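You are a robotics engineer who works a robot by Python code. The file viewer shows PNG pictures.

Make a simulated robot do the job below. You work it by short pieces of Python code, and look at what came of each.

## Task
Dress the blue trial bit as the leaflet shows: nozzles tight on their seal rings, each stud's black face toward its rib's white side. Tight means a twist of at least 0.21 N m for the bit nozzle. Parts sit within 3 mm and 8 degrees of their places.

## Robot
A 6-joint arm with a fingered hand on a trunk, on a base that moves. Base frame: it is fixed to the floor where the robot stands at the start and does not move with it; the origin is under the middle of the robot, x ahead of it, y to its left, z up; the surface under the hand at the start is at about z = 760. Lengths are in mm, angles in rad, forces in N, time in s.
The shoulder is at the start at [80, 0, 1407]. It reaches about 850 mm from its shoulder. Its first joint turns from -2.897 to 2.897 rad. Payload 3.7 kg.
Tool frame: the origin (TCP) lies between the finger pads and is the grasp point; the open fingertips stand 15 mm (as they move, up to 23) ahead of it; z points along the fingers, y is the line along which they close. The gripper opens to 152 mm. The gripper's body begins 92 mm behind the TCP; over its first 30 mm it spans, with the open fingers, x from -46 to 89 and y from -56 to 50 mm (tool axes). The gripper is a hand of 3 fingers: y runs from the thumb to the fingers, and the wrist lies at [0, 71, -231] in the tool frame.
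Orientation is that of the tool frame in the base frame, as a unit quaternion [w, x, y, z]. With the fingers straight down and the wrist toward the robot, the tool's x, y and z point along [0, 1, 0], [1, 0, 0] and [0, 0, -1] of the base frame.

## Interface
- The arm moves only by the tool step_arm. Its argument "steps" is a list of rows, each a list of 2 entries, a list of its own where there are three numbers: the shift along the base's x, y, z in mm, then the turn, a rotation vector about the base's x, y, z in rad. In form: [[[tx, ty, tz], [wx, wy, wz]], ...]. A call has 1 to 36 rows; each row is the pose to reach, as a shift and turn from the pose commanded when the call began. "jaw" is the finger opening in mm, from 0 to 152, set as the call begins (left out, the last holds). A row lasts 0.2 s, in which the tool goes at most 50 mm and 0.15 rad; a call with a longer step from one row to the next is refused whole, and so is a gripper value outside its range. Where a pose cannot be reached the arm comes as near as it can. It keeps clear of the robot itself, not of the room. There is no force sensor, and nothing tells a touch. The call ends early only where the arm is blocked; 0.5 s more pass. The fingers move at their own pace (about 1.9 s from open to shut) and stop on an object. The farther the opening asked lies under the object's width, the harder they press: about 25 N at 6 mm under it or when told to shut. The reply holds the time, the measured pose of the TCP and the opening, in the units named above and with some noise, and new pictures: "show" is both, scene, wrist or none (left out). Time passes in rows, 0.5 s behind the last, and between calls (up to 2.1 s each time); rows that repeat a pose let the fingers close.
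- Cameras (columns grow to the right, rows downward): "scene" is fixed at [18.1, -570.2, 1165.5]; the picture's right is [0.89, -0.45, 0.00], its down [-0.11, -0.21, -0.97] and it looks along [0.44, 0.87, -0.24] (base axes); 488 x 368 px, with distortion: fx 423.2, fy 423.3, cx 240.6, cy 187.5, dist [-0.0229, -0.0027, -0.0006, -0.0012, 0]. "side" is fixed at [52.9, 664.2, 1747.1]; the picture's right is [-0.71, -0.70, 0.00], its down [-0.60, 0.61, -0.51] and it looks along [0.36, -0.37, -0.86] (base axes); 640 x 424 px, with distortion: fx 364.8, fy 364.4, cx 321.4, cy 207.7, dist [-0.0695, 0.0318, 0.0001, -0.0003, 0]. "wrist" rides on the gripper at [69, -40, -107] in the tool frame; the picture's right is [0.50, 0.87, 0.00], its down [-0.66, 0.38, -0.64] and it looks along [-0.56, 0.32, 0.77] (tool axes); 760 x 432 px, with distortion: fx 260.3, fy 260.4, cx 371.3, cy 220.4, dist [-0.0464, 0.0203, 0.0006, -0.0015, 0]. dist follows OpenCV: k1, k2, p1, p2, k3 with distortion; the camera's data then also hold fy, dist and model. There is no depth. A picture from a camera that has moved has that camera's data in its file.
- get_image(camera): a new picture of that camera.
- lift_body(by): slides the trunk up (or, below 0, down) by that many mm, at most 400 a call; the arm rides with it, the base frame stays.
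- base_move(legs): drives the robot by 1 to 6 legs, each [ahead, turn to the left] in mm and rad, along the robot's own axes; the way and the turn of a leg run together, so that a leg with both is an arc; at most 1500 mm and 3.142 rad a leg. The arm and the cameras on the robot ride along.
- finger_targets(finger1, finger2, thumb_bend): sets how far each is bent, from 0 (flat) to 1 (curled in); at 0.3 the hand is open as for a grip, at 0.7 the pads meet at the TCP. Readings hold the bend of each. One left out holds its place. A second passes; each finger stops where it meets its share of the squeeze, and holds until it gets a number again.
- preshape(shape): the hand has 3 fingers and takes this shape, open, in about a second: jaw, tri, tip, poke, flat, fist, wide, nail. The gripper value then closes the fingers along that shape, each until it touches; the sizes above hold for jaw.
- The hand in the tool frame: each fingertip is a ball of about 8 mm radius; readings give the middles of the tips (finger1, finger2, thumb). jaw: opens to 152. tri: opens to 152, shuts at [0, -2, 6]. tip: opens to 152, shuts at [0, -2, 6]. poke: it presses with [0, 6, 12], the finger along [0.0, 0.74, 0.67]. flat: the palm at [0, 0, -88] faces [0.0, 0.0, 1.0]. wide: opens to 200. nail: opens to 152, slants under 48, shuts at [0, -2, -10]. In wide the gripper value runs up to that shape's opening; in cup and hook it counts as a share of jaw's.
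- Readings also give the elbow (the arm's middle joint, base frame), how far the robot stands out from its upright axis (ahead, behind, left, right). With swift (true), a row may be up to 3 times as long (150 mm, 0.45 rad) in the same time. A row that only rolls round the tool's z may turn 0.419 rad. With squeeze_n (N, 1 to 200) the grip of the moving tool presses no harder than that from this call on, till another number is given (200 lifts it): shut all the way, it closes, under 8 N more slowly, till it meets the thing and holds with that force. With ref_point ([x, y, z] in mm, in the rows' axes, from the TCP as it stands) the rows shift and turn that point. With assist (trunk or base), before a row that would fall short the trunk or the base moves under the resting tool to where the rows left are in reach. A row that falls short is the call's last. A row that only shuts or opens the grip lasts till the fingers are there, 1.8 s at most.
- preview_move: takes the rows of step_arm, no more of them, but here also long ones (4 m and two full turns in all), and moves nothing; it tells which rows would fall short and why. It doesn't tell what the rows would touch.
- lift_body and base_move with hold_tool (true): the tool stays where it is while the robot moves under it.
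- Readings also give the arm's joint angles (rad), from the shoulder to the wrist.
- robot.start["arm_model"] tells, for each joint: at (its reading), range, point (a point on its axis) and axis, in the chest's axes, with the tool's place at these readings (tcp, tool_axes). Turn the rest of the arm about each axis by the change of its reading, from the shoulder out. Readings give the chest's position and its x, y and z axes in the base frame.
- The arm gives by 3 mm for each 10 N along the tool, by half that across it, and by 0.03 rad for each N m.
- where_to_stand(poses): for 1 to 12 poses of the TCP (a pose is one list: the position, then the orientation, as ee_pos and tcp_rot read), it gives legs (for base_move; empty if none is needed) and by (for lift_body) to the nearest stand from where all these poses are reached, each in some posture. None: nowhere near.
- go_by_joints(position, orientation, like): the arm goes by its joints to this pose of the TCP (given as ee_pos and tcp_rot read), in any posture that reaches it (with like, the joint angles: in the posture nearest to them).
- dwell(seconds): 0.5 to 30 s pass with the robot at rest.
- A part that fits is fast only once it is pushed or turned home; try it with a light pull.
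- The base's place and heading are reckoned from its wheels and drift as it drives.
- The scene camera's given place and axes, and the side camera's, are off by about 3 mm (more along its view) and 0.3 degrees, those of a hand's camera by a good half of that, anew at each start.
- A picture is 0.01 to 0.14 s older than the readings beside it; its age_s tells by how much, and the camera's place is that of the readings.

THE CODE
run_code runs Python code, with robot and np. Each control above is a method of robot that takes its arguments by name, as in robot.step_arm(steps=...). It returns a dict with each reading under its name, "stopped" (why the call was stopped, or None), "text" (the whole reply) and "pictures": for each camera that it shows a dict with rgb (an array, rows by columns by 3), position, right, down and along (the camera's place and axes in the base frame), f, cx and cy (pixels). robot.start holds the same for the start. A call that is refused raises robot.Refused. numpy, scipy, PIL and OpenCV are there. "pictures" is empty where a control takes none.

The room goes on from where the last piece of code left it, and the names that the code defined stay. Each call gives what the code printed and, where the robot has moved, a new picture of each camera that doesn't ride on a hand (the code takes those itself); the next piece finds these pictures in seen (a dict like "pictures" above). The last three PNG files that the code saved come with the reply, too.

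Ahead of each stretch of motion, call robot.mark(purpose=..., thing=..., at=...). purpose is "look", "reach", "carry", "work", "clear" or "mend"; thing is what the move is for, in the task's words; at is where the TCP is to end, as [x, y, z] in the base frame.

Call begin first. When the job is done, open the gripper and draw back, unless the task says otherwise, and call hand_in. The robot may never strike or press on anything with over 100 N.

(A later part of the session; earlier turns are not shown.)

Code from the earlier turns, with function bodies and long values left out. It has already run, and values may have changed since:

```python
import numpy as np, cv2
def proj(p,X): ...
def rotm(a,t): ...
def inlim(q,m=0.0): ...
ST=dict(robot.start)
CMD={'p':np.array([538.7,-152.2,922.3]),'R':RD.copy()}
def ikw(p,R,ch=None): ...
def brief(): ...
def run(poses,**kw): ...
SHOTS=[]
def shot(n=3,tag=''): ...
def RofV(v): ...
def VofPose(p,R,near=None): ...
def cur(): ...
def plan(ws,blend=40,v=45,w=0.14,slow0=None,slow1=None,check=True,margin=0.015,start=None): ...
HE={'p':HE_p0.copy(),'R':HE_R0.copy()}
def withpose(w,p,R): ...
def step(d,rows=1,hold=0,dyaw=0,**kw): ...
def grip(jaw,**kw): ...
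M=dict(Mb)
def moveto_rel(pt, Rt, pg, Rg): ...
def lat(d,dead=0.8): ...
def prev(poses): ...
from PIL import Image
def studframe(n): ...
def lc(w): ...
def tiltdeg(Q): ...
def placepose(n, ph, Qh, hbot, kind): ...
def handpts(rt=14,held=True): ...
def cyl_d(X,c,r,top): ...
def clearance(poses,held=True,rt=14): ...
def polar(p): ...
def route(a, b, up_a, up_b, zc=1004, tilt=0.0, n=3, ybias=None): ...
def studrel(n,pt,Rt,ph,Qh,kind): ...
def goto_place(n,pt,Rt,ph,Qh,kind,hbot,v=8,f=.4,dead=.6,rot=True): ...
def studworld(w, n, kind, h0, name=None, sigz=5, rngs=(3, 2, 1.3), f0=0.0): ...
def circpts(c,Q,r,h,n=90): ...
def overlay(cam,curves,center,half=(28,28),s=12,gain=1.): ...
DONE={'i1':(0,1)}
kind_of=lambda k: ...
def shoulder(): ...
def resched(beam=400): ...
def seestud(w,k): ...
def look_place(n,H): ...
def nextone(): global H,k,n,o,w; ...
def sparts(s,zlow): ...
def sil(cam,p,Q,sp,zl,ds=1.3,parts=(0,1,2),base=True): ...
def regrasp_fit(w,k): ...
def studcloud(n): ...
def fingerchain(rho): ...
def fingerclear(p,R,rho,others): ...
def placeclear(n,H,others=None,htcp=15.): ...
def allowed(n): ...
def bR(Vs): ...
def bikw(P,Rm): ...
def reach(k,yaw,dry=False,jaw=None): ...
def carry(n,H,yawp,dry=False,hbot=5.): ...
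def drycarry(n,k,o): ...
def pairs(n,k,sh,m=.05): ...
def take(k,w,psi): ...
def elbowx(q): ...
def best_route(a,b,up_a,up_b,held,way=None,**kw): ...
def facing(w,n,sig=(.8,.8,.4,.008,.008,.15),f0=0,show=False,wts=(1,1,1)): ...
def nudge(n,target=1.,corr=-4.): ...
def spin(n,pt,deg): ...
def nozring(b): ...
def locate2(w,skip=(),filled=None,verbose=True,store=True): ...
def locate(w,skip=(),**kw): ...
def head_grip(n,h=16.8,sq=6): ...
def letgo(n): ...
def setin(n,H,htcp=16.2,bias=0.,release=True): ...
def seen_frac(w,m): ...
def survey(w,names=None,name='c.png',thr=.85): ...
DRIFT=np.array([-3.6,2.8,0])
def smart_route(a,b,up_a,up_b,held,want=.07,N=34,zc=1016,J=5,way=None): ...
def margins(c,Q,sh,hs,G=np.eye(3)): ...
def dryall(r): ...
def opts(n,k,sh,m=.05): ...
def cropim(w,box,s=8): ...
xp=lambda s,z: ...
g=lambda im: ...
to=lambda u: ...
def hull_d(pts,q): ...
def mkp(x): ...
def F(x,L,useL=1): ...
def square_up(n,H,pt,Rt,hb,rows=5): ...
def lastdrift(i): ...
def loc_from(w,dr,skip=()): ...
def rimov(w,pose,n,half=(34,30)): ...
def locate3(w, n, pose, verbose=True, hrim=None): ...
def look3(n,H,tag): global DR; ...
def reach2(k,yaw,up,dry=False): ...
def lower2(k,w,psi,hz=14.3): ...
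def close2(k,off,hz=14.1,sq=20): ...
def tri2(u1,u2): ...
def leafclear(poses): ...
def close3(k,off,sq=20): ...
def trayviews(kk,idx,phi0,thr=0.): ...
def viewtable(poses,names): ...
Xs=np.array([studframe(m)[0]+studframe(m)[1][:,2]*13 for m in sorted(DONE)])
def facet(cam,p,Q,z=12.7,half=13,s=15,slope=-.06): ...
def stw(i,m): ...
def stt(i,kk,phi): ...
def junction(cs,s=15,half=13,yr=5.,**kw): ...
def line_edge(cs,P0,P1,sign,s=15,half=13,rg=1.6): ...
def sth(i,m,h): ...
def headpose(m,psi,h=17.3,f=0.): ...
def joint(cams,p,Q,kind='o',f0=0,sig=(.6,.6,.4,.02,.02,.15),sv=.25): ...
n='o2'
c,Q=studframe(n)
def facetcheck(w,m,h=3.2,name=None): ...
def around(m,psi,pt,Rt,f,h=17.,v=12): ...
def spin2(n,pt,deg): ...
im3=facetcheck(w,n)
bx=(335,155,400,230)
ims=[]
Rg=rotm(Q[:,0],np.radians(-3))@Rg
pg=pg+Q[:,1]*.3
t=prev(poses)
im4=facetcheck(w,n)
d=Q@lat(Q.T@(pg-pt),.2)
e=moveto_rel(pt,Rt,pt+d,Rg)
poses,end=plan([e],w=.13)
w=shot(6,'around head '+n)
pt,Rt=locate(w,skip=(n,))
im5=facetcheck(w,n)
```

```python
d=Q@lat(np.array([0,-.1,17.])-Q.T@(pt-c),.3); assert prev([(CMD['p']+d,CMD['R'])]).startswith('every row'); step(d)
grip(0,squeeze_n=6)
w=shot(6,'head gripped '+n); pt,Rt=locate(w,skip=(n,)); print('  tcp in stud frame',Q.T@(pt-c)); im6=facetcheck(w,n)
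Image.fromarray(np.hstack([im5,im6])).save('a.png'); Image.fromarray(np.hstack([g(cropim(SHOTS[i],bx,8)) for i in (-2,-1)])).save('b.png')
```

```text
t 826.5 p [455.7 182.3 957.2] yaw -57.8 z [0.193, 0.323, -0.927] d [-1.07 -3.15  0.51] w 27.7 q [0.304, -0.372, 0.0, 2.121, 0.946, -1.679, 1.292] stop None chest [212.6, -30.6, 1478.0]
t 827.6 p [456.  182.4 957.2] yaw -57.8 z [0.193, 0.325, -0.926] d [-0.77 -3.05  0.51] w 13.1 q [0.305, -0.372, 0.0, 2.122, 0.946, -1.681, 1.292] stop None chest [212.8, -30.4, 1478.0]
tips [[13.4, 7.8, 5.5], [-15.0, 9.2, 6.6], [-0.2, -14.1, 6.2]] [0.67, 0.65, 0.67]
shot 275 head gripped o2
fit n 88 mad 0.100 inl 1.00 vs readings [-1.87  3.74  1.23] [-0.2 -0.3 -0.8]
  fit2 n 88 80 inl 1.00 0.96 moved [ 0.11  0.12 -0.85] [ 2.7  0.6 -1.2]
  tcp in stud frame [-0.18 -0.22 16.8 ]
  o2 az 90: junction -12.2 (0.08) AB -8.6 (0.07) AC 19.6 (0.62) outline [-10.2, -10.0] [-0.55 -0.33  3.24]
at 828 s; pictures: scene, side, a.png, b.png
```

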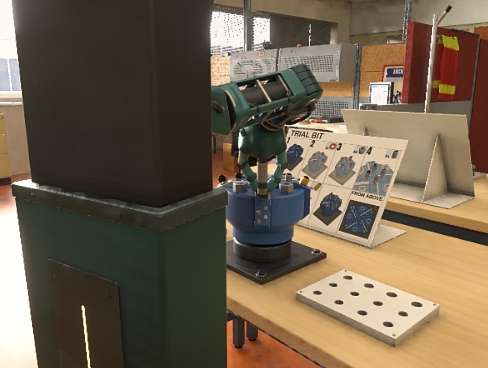

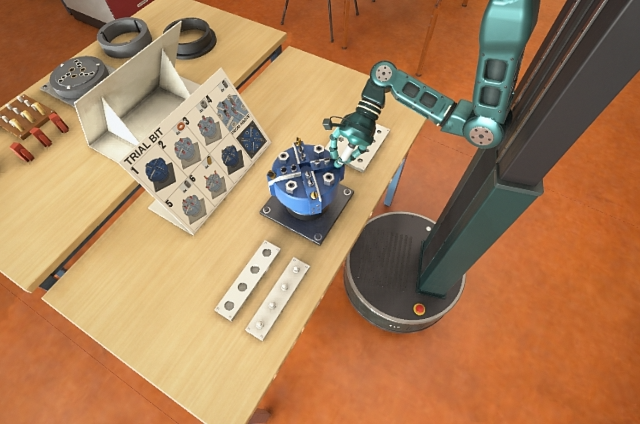

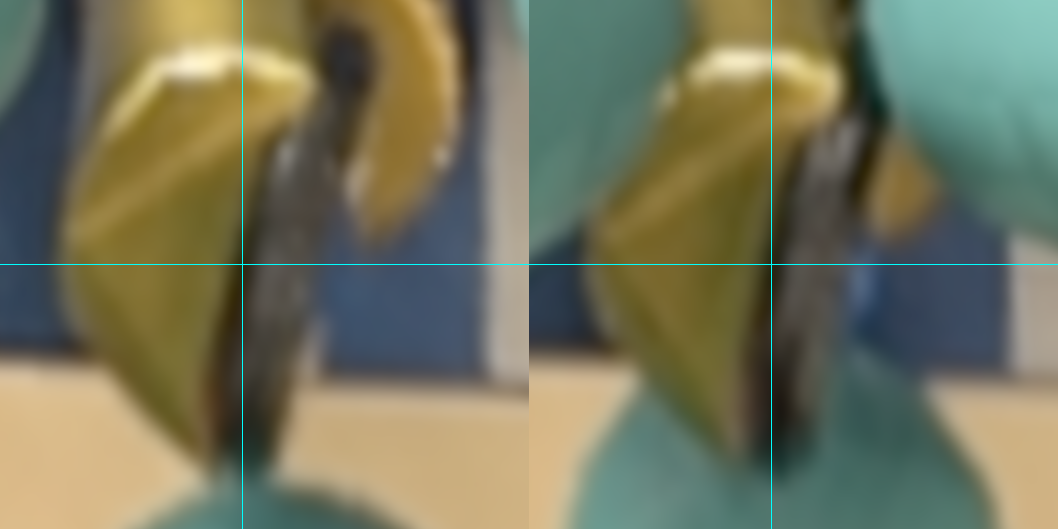

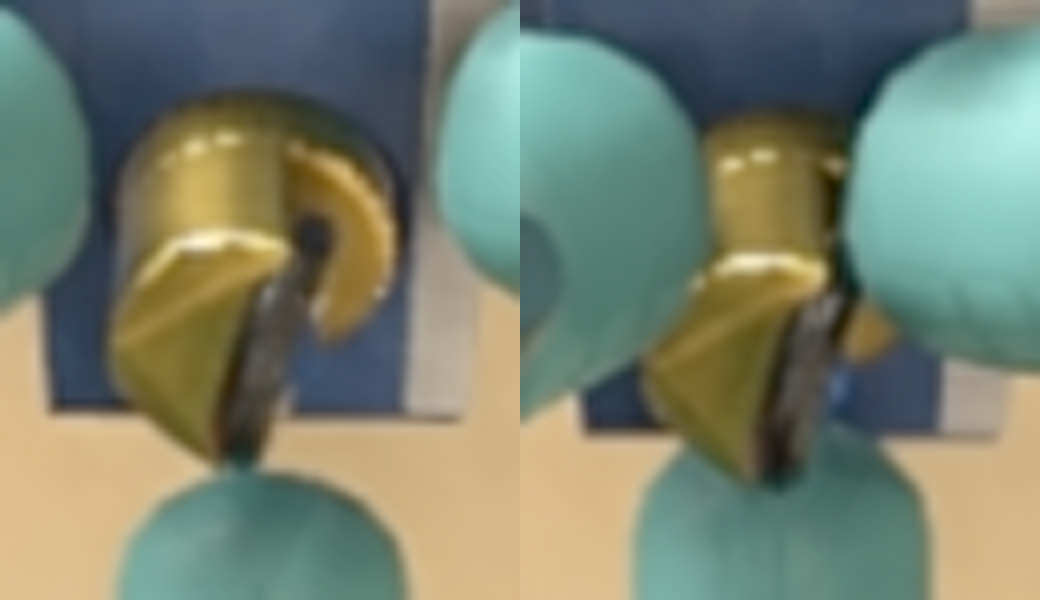

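```python
spin2(n,pt,6.)
w=shot(6,'head turned '+n); pt,Rt=locate(w,skip=(n,)); print('  tcp in stud frame',Q.T@(pt-c),ST['fingertips']); im7=facetcheck(w,n)
Image.fromarray(np.hstack([im6,im7])).save('a.png'); Image.fromarray(np.hstack([g(cropim(SHOTS[i],bx,8)) for i in (-2,-1)])).save('b.png')
```

```text
t 828.9 p [455.8 182.3 956.8] yaw -52.1 z [0.198, 0.323, -0.925] d [-0.95 -3.14  0.11] w 14.3 q [0.288, -0.353, 0.0, 2.117, 0.922, -1.738, 1.229] stop None chest [212.4, -30.5, 1478.0]
shot 276 head turned o2
fit n 51 mad 0.094 inl 1.00 vs readings [-3.13  2.89  1.99] [ 0.3 -0.1 -0.9]
  fit2 n 51 80 inl 1.00 0.97 moved [ 0.59  0.48 -2.11] [ 0.7  0.4 -1.8]
  tcp in stud frame [-0.2  -0.59 16.29] [[13.4, 7.8, 5.5], [-15.1, 7.4, 6.1], [-0.2, -14.1, 6.2]]
  o2 az 96: junction -6.1 (0.05) AB -2.0 (0.12) AC -1.4 (0.31) outline [-4.3, -4.1] [-0.64 -0.17  3.2 ]
at 829 s; pictures: scene, side, a.png, b.png
```

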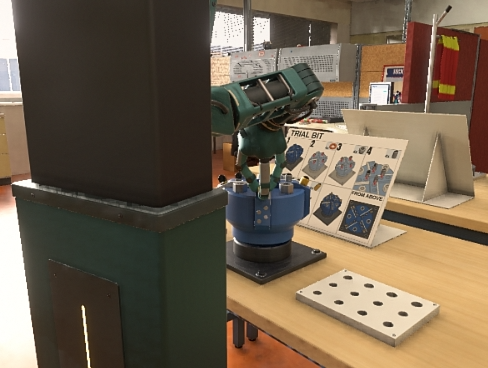

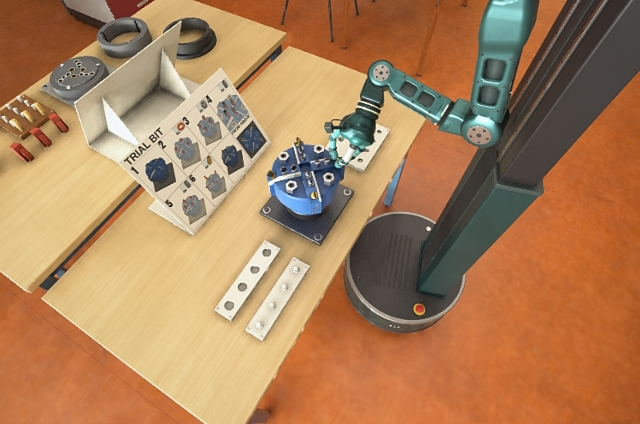

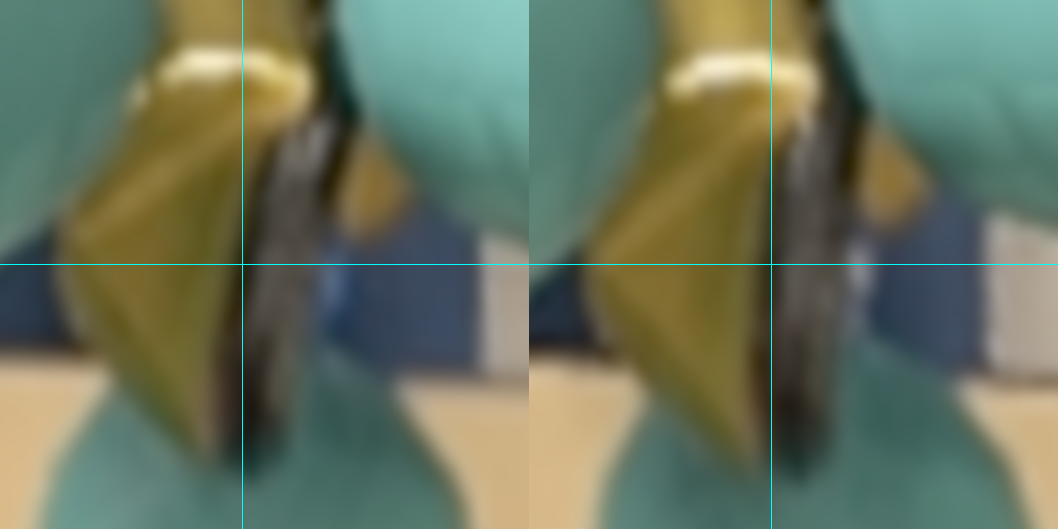

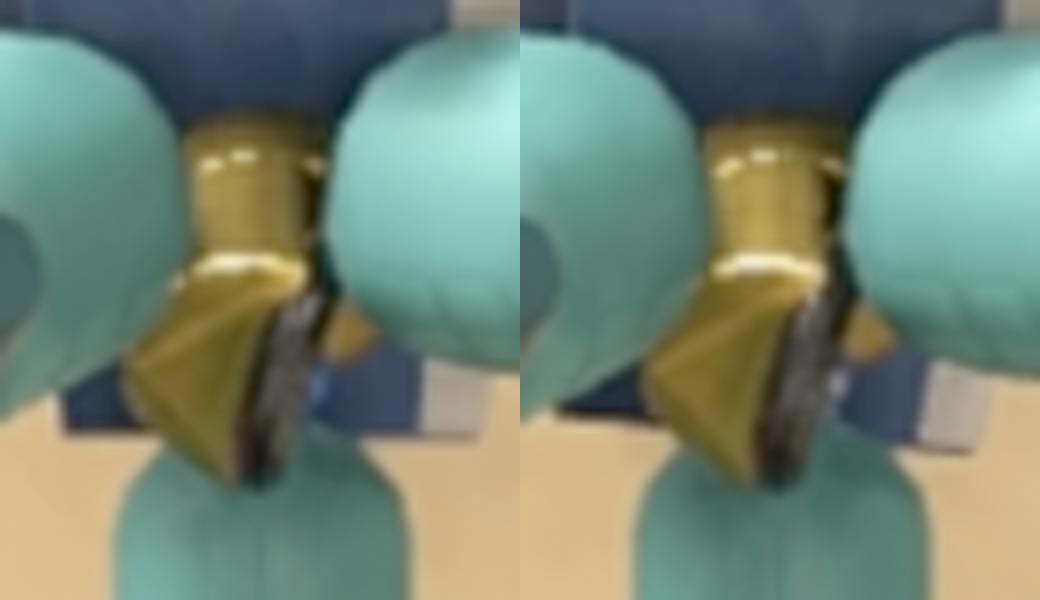

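```python
spin2(n,pt,4.)
w=shot(6,'head turned '+n); pt,Rt=locate(w,skip=(n,)); print('  tcp in stud frame',Q.T@(pt-c),ST['fingertips']); im8=facetcheck(w,n)
grip(27)
w=shot(8,'let go '+n); pt,Rt=locate(w,skip=(n,)); print('  tcp in stud frame',Q.T@(pt-c)); im9=facetcheck(w,n); print(joint([withpose(w,pt,Rt)],c+Q[:,2]*3.2,Q,f0=0))
ref=g(facet(*stt(262,(2,3),219.1),half=12,s=22)).copy(); h_=ref.shape[0]//2; cv2.line(ref,(h_-22,0),(h_-22,2*h_),(0,255,255),1); cv2.line(ref,(0,h_),(2*h_,h_),(0,255,255),1)
Image.fromarray(np.hstack([im8,im9,ref])).save('a.png')
```

```text
t 830.7 p [455.  183.2 958.2] yaw -48.7 z [0.202, 0.322, -0.925] d [-1.76 -2.22  1.52] w 14.4 q [0.283, -0.347, 0.0, 2.121, 0.904, -1.772, 1.183] stop None chest [212.5, -31.7, 1478.1]
shot 277 head turned o2
fit n 51 mad 0.097 inl 1.00 vs readings [-4.21  0.72  2.74] [ 0.1 -0.1 -0.5]
  fit2 n 51 0 inl 1.00 0.00 moved [ 0.11  0.17 -0.24] [ 0.2 -0.1 -0.8]
  tcp in stud frame [-0.57 -2.36 20.77] [[12.2, 7.1, 6.1], [-12.9, 7.7, 6.2], [-0.2, -14.1, 6.2]]
  o2 az 101: junction -14.7 (0.40) AB -16.3 (0.61) AC -0.6 (0.20) outline [0.2, 0.1] [-0.73 -0.55  3.2 ]
t 832.6 p [454.8 183.3 958.1] yaw -48.3 z [0.197, 0.322, -0.926] d [-1.96 -2.12  1.42] w 28.4 q [0.279, -0.342, 0.0, 2.117, 0.904, -1.778, 1.182] stop None chest [211.8, -32.1, 1477.5]
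tips [[19.7, 11.2, 6.5], [-18.4, 10.8, 5.7], [-0.1, -22.5, 6.7]] [0.63, 0.63, 0.62]
shot 278 let go o2
fit n 54 mad 0.094 inl 1.00 vs readings [-2.9   1.61  1.62] [ 0.4  0.1 -1.3]
  fit2 n 54 80 inl 1.00 0.95 moved [ 1.38  1.41 -2.52] [ 1.  -0.2 -1.3]
  tcp in stud frame [-0.21 -1.11 16.5 ]
  o2 az 100: junction 0.9 (0.06) AB 5.9 (0.35) AC -0.3 (0.41) outline [-4.6, 4.9] [-0.45 -0.6   3.09]
(array([-0.28, -0.43,  0.07]), array([-0.2, -0.6,  4.8]), 62)
at 833 s; pictures: scene, side, a.png
```

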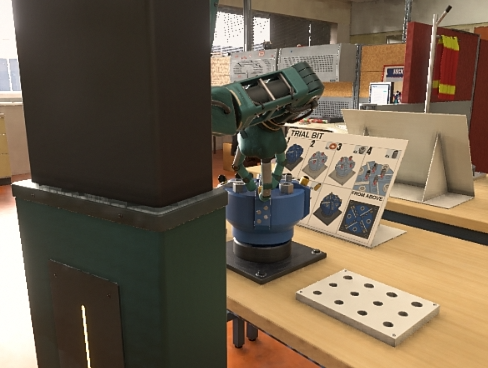

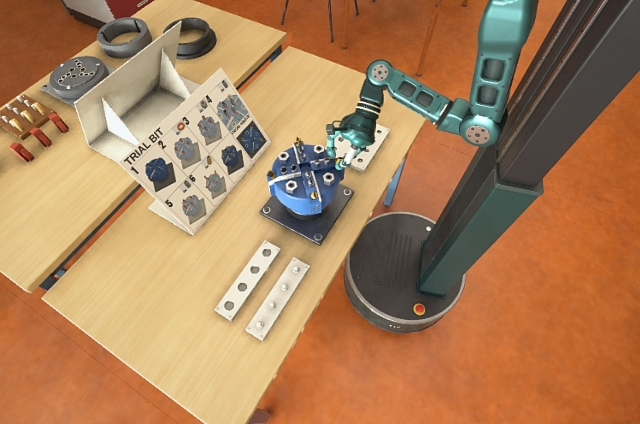

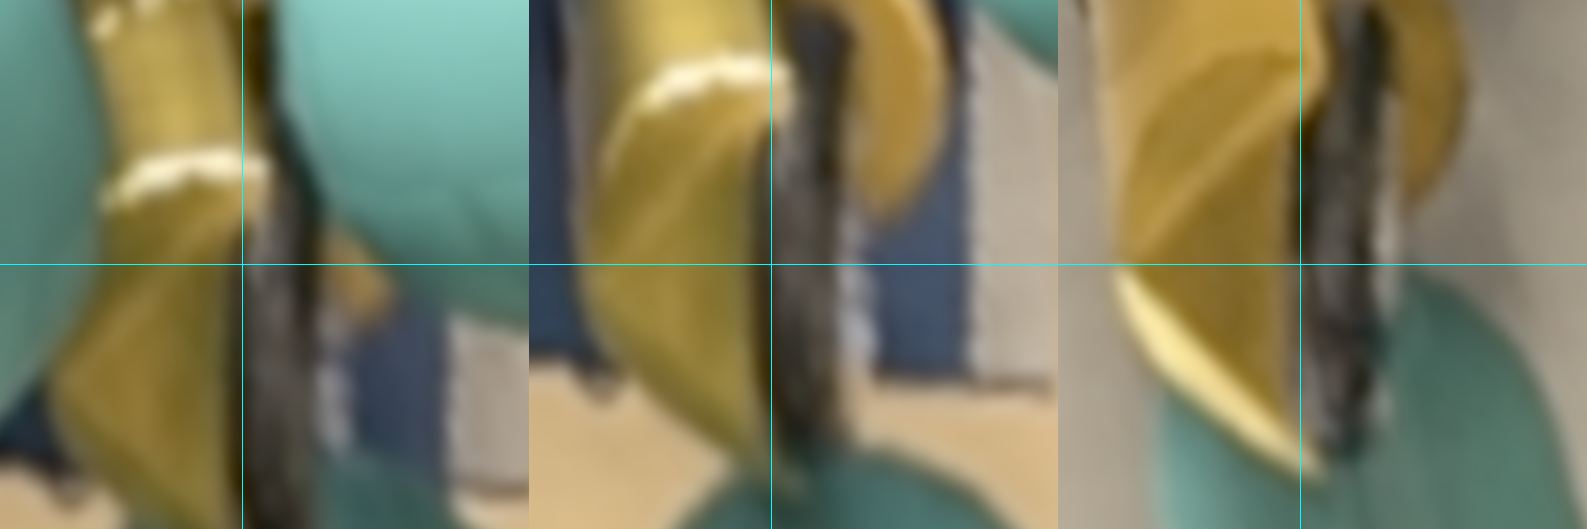

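```python
zo=Q[:,2].copy(); n='o0'; c,Q=studframe(n); z=Q[:,2]; DR0=lastdrift(259)
pg,Rg=headpose(n,96,h=41); a=cur(); b=VofPose(pg-DR0[0],Rg,-115); print(a,b)
A_=a+np.r_[zo*26+[0,0,8],0,0,0]; B_=b+np.r_[z*10+[0,0,4],0,0,0]; mid=(A_+B_)/2; mid[2]=1028; mid[3]=a[3]+(b[3]-a[3])*.5
m1=A_+(B_-A_)*.12; m1[2]=1012; m2=A_+(B_-A_)*.88; m2[2]=1014
try:
    poses,end=plan([A_,m1,mid,m2,B_,b],blend=16,v=34,slow0=(22,12),slow1=(16,9),margin=.02)
except AssertionError as ex:
    print('plain fails',ex); ws,poses=best_route(a,b,zo*45,z*12,False,way=[A_,m1,mid,m2,B_,b],v=34,slow0=(22,12),slow1=(16,9))
Q_=np.array([ikw(*x) for x in poses]); print(len(poses),prev(poses),'\n',Q_[:,5].round(2),Q_[:,6].round(2),np.abs(np.diff(Q_,axis=0)).max().round(2),elbowx(Q_).round(),[round(p[2]) for p,R in poses],[fingerclear(p+DRIFT,R,21,list(DONE))[0] for p,R in poses],clearance(poses,False,21)[:,0].round(),min(leafclear(poses)))
ps=[(headpose(n,96,h=h_,f=f_)[0]-DR0[0],headpose(n,96,h=h_,f=f_)[1]) for h_,f_ in ((30,0),(17,0),(17,5))]; print(np.array([ikw(*x) for x in ps]).round(2))
```

```text
[456.76 185.42 956.68 -49.68   0.33  -0.2 ] [ 562.82  362.05  979.24 -114.73   -0.38    0.22]
16 every row is in reach 
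 [-1.8  -1.83 -1.85 -1.82 -1.79 -1.76 -1.75 -1.74 -1.72 -1.7  -1.67 -1.63 -1.57 -1.52 -1.48 -1.46] [1.21 1.24 1.36 1.6  1.82 2.02 2.19 2.35 2.47 2.59 2.69 2.79 2.86 2.9  2.91 2.91] 0.24 [  2.   1.   8.  31.  60.  90. 121. 151. 178. 205. 231. 257. 276. 287. 290. 289.] [966, 977, 994, 1009, 1016, 1020, 1024, 1027, 1025, 1021, 1018, 1012, 1002, 994, 985, 979] [3.7, 9.9, 17.9, 26.6, 33.6, 34.5, 40.7, 45.0, 41.9, 36.2, 35.9, 29.8, 24.3, 21.9, 18.3, 14.1] [-7. -2. 12. 28. 30. 35. 41. 44. 41. 36. 32. 31. 20. 13.  7.  2.] 143
[[-0.35  0.59  0.    1.1   0.1  -1.44  2.91]
 [-0.35  0.57  0.    1.09  0.11 -1.41  2.9 ]
 [-0.34  0.57  0.    1.08  0.16 -1.42  2.81]]
at 833 s; pictures: scene, side
```

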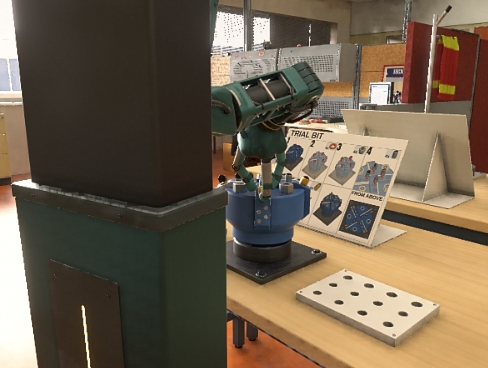

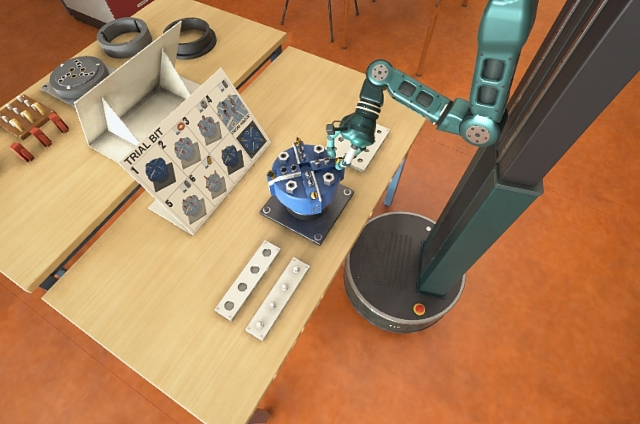

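```python
robot.mark(purpose='mend',thing='gold stud',at=[float(x) for x in ps[1][0].round()])
run(poses); CMD['yaw']=end[3]; cur(); brief()
w=shot(8,'over head o0'); pt,Rt=locate(w,skip=(n,)); tp=Q.T@(pt-c); print('tcp in stud frame',tp); im0=facetcheck(w,n)
assert w['q']>.85 and np.hypot(*tp[:2])<6
w=around(n,96,pt,Rt,0.); pt,Rt=w['loc']; im1=facetcheck(w,n)
ref=g(facet(*stt(253,(2,0),174.2),half=12,s=22)).copy(); h_=ref.shape[0]//2; cv2.line(ref,(h_-22,0),(h_-22,2*h_),(0,255,255),1); cv2.line(ref,(0,h_),(2*h_,h_),(0,255,255),1)
Image.fromarray(np.hstack([im0,im1,ref])).save('a.png')
```

```text
t 836.1 p [562.9 361.4 981.4] yaw -114.0 z [-0.213, -0.365, -0.906] d [ 0.08 -0.65  2.16] w 28.4 q [-0.354, 0.599, 0.0, 1.122, 0.101, -1.475, 2.913] stop None chest [211.7, -31.9, 1477.5]
shot 279 over head o0
fit n 85 mad 0.097 inl 0.94 vs readings [-3.72  3.    0.11] [ 0.3  1.1 -1.2]
  fit2 n 74 75 inl 0.95 0.99 moved [0.38 0.05 0.18] [ 1.  1. -3.]
tcp in stud frame [ 1.01  0.78 42.5 ]
  o0 az -145: junction -5.3 (0.11) AB -6.2 (0.01) AC -8.4 (0.70) outline [-6.4, -6.1] [-0.07 -0.1   3.19]
t 837.4 p [557.  351.1 956.3] yaw -114.0 z [-0.213, -0.365, -0.906] d [-1.4  -1.94  0.54] w 28.4 q [-0.347, 0.553, 0.0, 1.114, 0.105, -1.421, 2.901] stop None chest [211.8, -32.0, 1477.5]
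shot 280 around head o0
fit n 58 mad 0.096 inl 0.97 vs readings [-4.31  2.73  0.85] [ 0.6  1.2 -0.5]
  fit2 n 56 66 inl 0.96 0.94 moved [0.32 0.05 0.13] [ 0.8  1.9 -3.9]
  tcp in stud frame [ 0.03  1.86 15.27]
  o0 az -146: junction -8.9 (0.14) AB -6.2 (0.01) AC -1.8 (0.41) outline [-5.4, -5.3] [-0.14 -0.16  3.21]
at 837 s; pictures: scene, side, a.png
```

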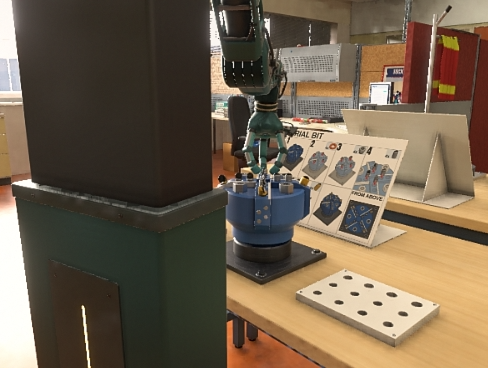

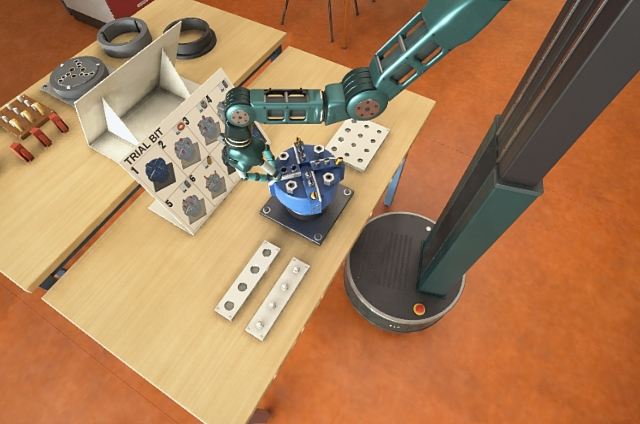

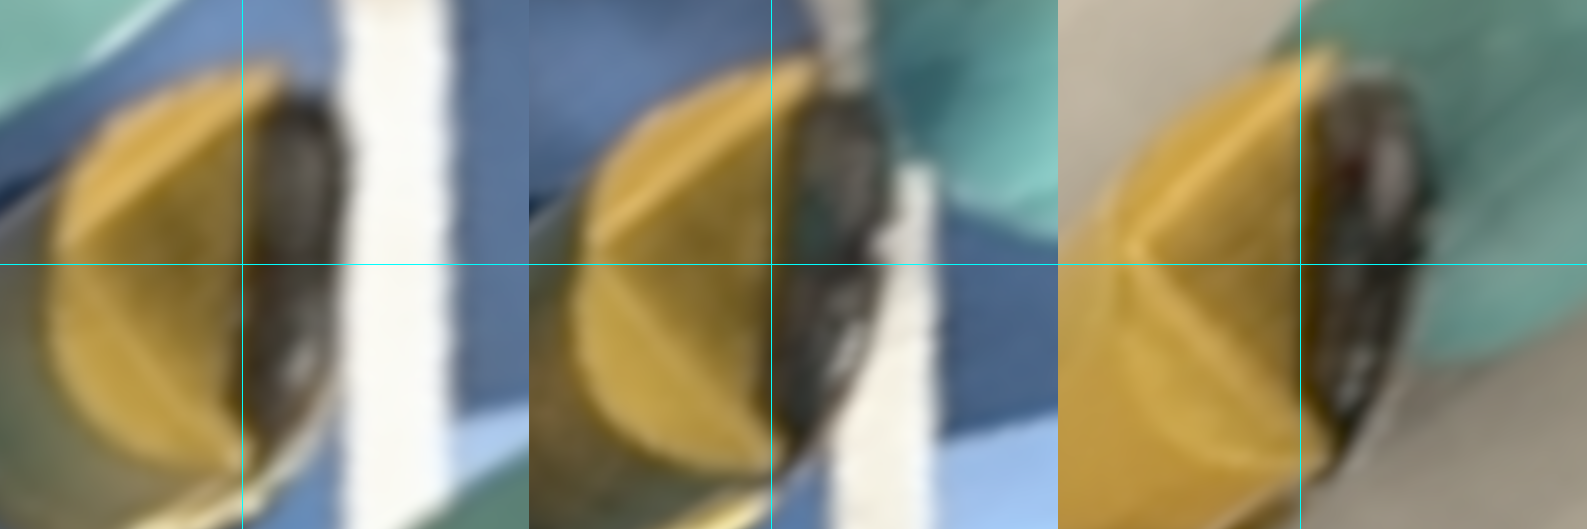

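```python
d=Q@lat(np.array([0,-.1,16.5])-Q.T@(pt-c),.3); step(d)
grip(0,squeeze_n=6)
w=shot(6,'head gripped '+n); pt,Rt=locate(w,skip=(n,)); print('  tcp in stud frame',Q.T@(pt-c)); im2=facetcheck(w,n)
Image.fromarray(np.hstack([im1,im2,ref])).save('a.png')
```

```text
t 838.2 p [557.9 353.4 957.7] yaw -114.0 z [-0.213, -0.363, -0.907] d [-1.56 -1.37  1.53] w 28.4 q [-0.349, 0.562, 0.0, 1.098, 0.105, -1.414, 2.901] stop None chest [211.9, -31.9, 1477.5]
t 839.7 p [557.9 353.3 957.6] yaw -114.0 z [-0.213, -0.363, -0.907] d [-1.56 -1.47  1.43] w 12.0 q [-0.349, 0.562, 0.0, 1.098, 0.105, -1.414, 2.901] stop None chest [211.9, -32.0, 1477.5]
tips [[12.8, 7.6, 6.7], [-11.7, 6.3, 6.3], [-0.4, -12.6, 4.7]] [0.66, 0.67, 0.67]
shot 281 head gripped o0
fit n 49 mad 0.099 inl 0.98 vs readings [-4.09  1.54  0.33] [0.3 0.5 0.3]
  fit2 n 48 117 inl 1.00 0.94 moved [0.56 0.27 0.2 ] [ 0.1  1.4 -3.4]
  tcp in stud frame [ 0.26 -0.65 16.71]
  o0 az -145: junction -2.3 (0.15) AB -1.8 (0.04) AC -0.2 (0.03) outline [-0.1, -0.0] [0.24 1.26 3.45]
at 840 s; pictures: scene, side, a.png
```

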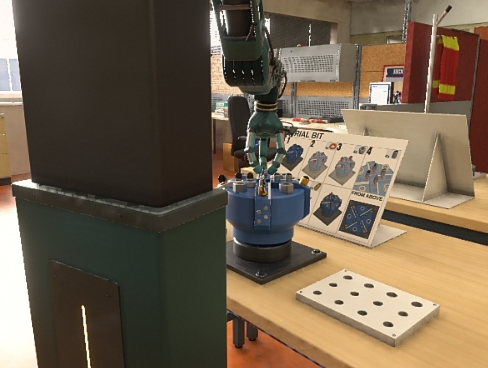

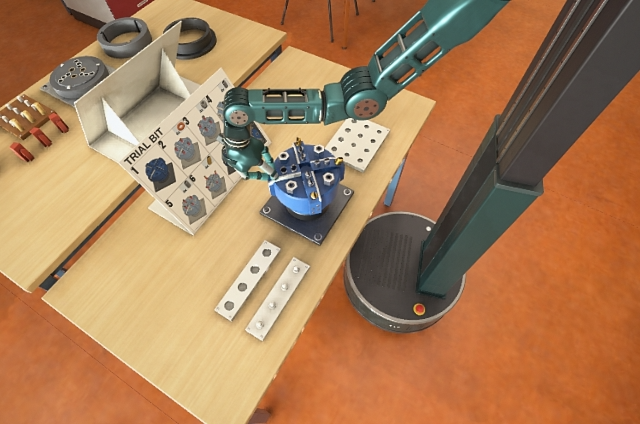

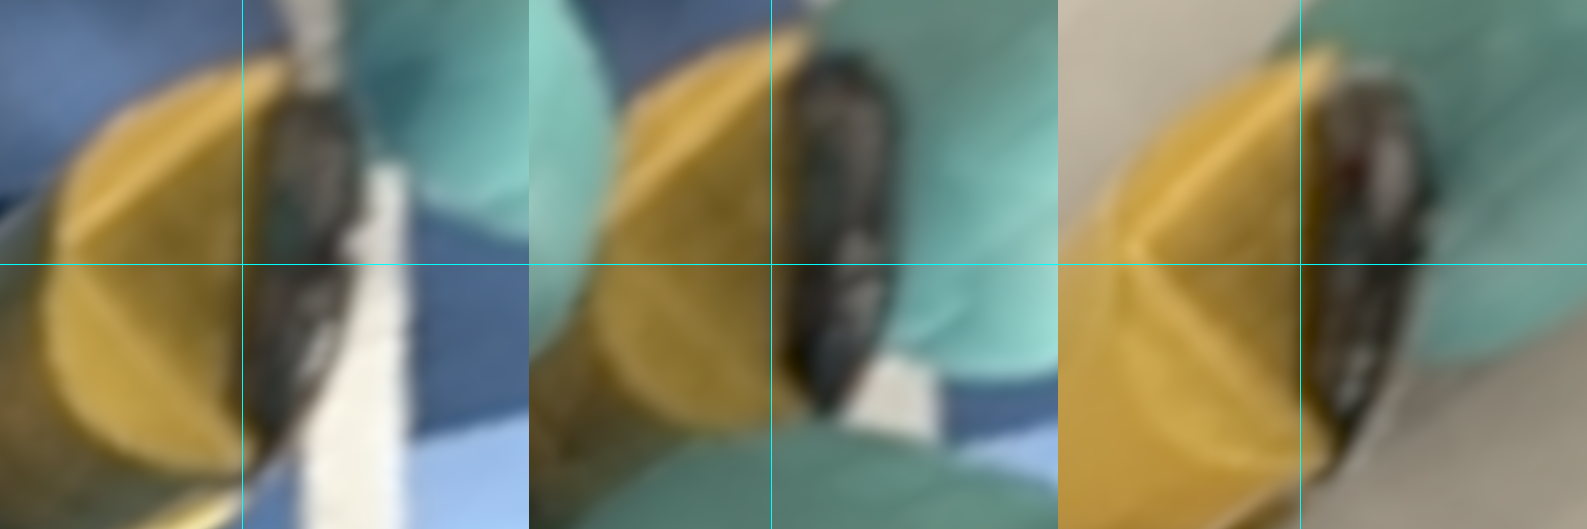

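```python
robot.mark(purpose='clear',thing='gold stud',at=[float(x) for x in CMD['p'].round()])
grip(27)
w=shot(8,'let go '+n); pt,Rt=locate(w,skip=(n,)); print('  tcp in stud frame',Q.T@(pt-c)); im3=facetcheck(w,n); studworld(w,n,'o',[3,5]);
Image.fromarray(np.hstack([im2,im3,ref])).save('a.png')
```

```text
t 841.0 p [557.9 353.2 957.5] yaw -114.0 z [-0.213, -0.363, -0.907] d [-1.56 -1.57  1.33] w 27.9 q [-0.349, 0.562, 0.0, 1.098, 0.105, -1.414, 2.901] stop None chest [211.9, -31.9, 1477.5]
tips [[19.5, 11.2, 6.3], [-19.1, 10.4, 5.9], [0.0, -22.5, 6.3]] [0.63, 0.63, 0.63]
shot 282 let go o0
fit n 58 mad 0.084 inl 1.00 vs readings [-3.67  1.81  0.51] [ 0.3  0.5 -0. ]
  fit2 n 55 65 inl 1.00 0.89 moved [ 0.18 -0.01  0.11] [ 0.9  1.  -2.2]
  tcp in stud frame [ 0.18 -0.62 16.68]
  o0 az -145: junction 0.1 (0.10) AB -0.8 (0.03) AC 0.6 (0.07) outline [-0.9, -0.7] [ 0.05 -0.12  3.31]
  o0: shoulder 3.30 over the mouth, side [ 0.02 -0.07] facing off -0.6 tilt [0.2 0.4] score 67/91
at 841 s; pictures: scene, side, a.png
```

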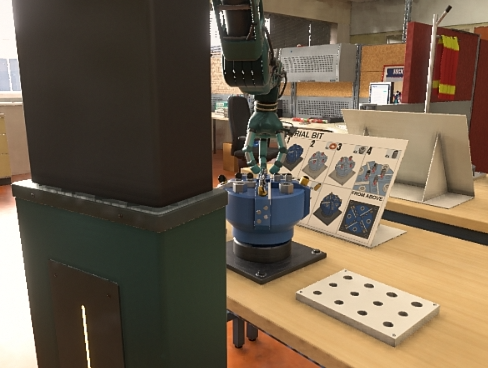

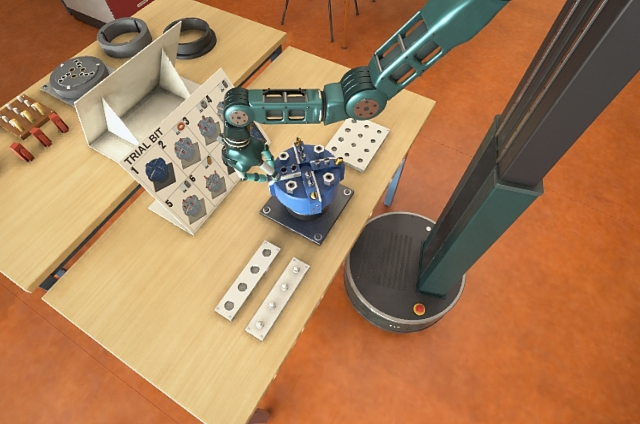

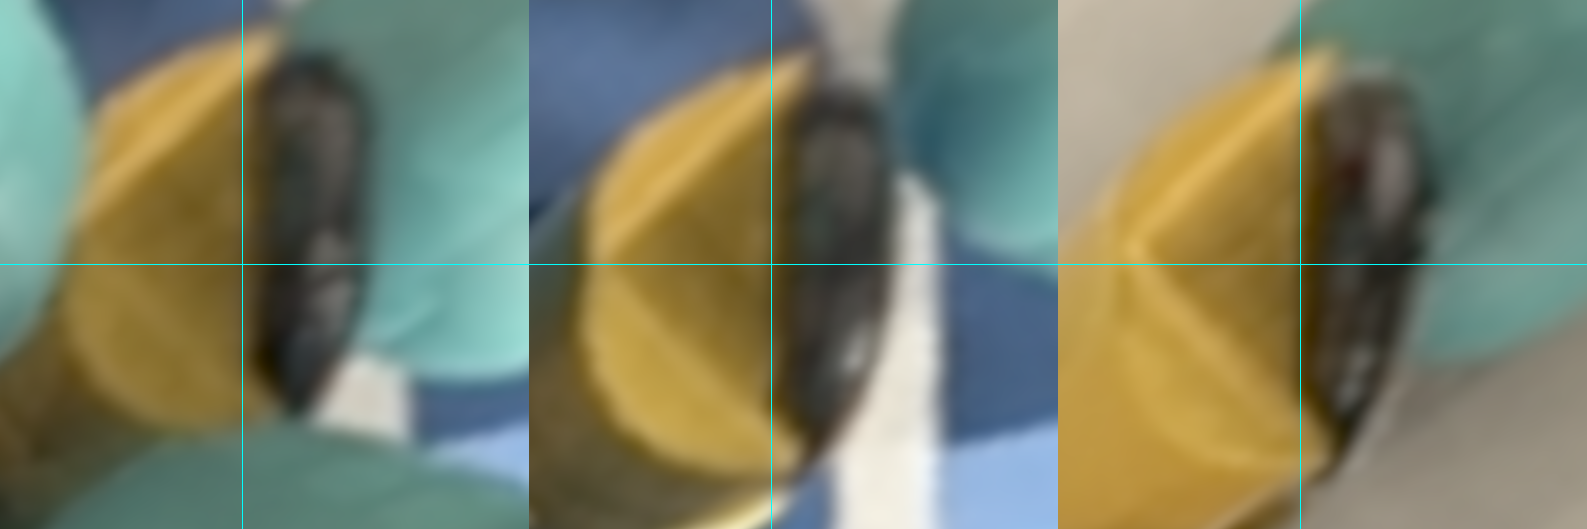

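```python
a=cur(); DR=lastdrift(len(SHOTS)-1); best=[]
for dx in range(-100,21,20):
  for dy in range(-160,1,20):
    for dz in (130,150):
      for ft in (1,.6,.2,-.2):
       for dyw in (0,20):
        b=a.copy(); b[:3]+=[dx,dy,dz]; b[4:]*=ft; b[3]+=dyw; R=RofV(b); q=ikw(b[:3],R)
        if q is None or not inlim(q,.06) or elbowx(q[None])[0]<5: continue
        u=proj(withpose(w,b[:3]+DR[0],R),Xs)
        if u[:,1].min()>35 and u[:,1].max()<270 and u[:,0].min()>235 and u[:,0].max()<510:
            c2,Q2=studframe('o2'); e=Q2.T@(b[:3]+R@HE['p']-c2)
            best.append((round(np.linalg.norm([dx,dy,dz])+40*(1-ft)+dyw*.3),dx,dy,dz,ft,dyw,u.min(0).round(),u.max(0).round(),round(np.degrees(np.arctan2(e[1],e[0]))),round(np.degrees(np.arccos(e[2]/np.linalg.norm(e)))),round(np.linalg.norm(e))))
best.sort(key=lambda x:x[0])
for x in best[:25]: print(x)
```

```text
(132, 0, -20, 130, 1, 0, array([289.,  40.]), array([446., 193.]), 76, 75, 351)
(132, 20, 0, 130, 1, 0, array([315.,  65.]), array([456., 201.]), 76, 78, 374)
(133, 20, -20, 130, 1, 0, array([291.,  65.]), array([438., 204.]), 74, 76, 363)
(136, 0, -40, 130, 1, 0, array([262.,  39.]), array([425., 196.]), 74, 73, 341)
(136, 0, 0, 130, 1, 20, array([317.,  65.]), array([472., 179.]), 82, 79, 368)
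(137, 20, -40, 130, 1, 0, array([266.,  65.]), array([419., 207.]), 72, 75, 353)
(138, -20, 0, 130, 1, 20, array([323.,  39.]), array([488., 168.]), 85, 78, 358)
(138, 0, -20, 130, 1, 20, array([301.,  56.]), array([458., 177.]), 80, 78, 356)
(138, 20, 0, 130, 1, 20, array([312.,  88.]), array([458., 189.]), 80, 80, 379)
(139, 20, -20, 130, 1, 20, array([296.,  81.]), array([444., 188.]), 78, 79, 367)
(145, 20, -60, 130, 1, 0, array([240.,  65.]), array([400., 210.]), 69, 73, 345)
(146, 0, 0, 130, 0.6, 0, array([339.,  64.]), array([489., 205.]), 78, 74, 360)
(148, 0, -20, 130, 0.6, 0, array([315.,  62.]), array([469., 206.]), 76, 72, 350)
(148, 20, 0, 130, 0.6, 0, array([338.,  87.]), array([480., 216.]), 76, 75, 371)
(149, 20, -20, 130, 0.6, 0, array([316.,  86.]), array([461., 217.]), 74, 73, 361)
(151, 20, 0, 150, 1, 0, array([310.,  55.]), array([445., 190.]), 77, 75, 386)
(152, 0, -40, 130, 0.6, 0, array([290.,  61.]), array([448., 207.]), 74, 70, 340)
(152, 0, 0, 130, 0.6, 20, array([331.,  88.]), array([485., 202.]), 82, 76, 367)
(153, 20, -40, 130, 0.6, 0, array([293.,  85.]), array([441., 219.]), 71, 71, 352)
(153, 20, -20, 150, 1, 0, array([287.,  55.]), array([428., 193.]), 74, 74, 376)
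(154, -20, 0, 130, 0.6, 20, array([337.,  65.]), array([500., 192.]), 85, 75, 357)
(154, 0, -20, 130, 0.6, 20, array([315.,  79.]), array([470., 199.]), 80, 74, 356)
(154, 20, 0, 130, 0.6, 20, array([326., 109.]), array([471., 211.]), 79, 77, 378)
(155, -20, -20, 130, 0.6, 20, array([321.,  54.]), array([486., 189.]), 82, 73, 346)
(155, 20, -20, 130, 0.6, 20, array([311., 101.]), array([457., 209.]), 77, 75, 367)
at 841 s; pictures: none, as the robot has not moved
```

```python
cand=sorted([x for x in best if x[8]<=70],key=lambda x:x[9]+x[0]*.08); print(cand[:5]); _,dx,dy,dz,ft,dyw=cand[0][:6]
b=a.copy(); b[:3]+=[dx,dy,dz]; b[4:]*=ft; b[3]+=dyw
m1=a.copy(); m1[:3]+=z*18; m2=a.copy(); m2[:3]+=z*26+[0,0,14]; m3=m2+(b-m2)*.35; m3[2]=m2[2]+(b[2]-m2[2])*.62
p1,_=plan([m1,m2],blend=6,v=14); p2,end=plan([m3,b],blend=40,v=30,slow1=(20,14),start=m2)
print(prev(p1+p2),elbowx(np.array([ikw(*x) for x in p1+p2])).min().round(),[fingerclear(p+DR[0],R,21,list(DONE))[0] for p,R in p1],clearance(p1+p2,False,21)[:,0].round(),clearance(p2,False,84)[:,0].round(),min(leafclear(p1+p2)))
assert prev(p1+p2).startswith('every row') and clearance(p2[2:],False,84)[:,0].min()>15
robot.mark(purpose='clear',thing='trial bit',at=[float(x) for x in b[:3].round()])
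run(p1); cur(); brief()
run(p2,jaw=152); CMD['yaw']=end[3]; cur(); brief()
wf=shot(10,'final'); Image.fromarray(np.clip(wf['rgb'],0,255).astype(np.uint8)).save('a.png'); Image.fromarray(cropim(wf,(235,15,515,290),5)).save('b.png')
```

```text
[(254, -20, -140, 150, -0.2, 0, array([238.,  58.]), array([396., 203.]), 59, 49, 316), (233, -40, -100, 150, -0.2, 0, array([277.,  37.]), array([434., 193.]), 69, 51, 312), (241, -20, -120, 150, -0.2, 0, array([259.,  61.]), array([413., 205.]), 63, 51, 318), (217, -40, -100, 130, -0.2, 0, array([269.,  37.]), array([436., 202.]), 68, 53, 295), (226, -20, -120, 130, -0.2, 0, array([249.,  64.]), array([414., 214.]), 62, 53, 301)]
every row is in reach 147.0 [3.7, 5.8, 12.7, 18.2, 22.1, 23.9] [-11.  -4.   2.   8.  13.  15.  20.  34.  53.  69.  86.  99. 110. 117. 121. 123.] [ 41.  51.  53.  65.  82.  98. 110. 116. 119. 120.] 137
t 842.5 p [564.2 361.7 996.3] yaw -114.0 z [-0.213, -0.363, -0.907] d [-0.87 -2.52  2.56] w 27.8 q [-0.351, 0.6, 0.0, 1.173, 0.103, -1.524, 2.913] stop None chest [211.9, -32.0, 1477.5]
t 844.8 p [ 539.3  212.9 1107.3] yaw -114.7 z [0.041, 0.073, -0.997] d [-0.16 -1.87  1.13] w 152.0 q [0.03, 0.099, 0.0, 2.412, 0.438, -1.808, 2.77] stop None chest [211.9, -32.3, 1477.5]
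shot 283 final
at 845 s; pictures: scene, side, a.png, b.png
```

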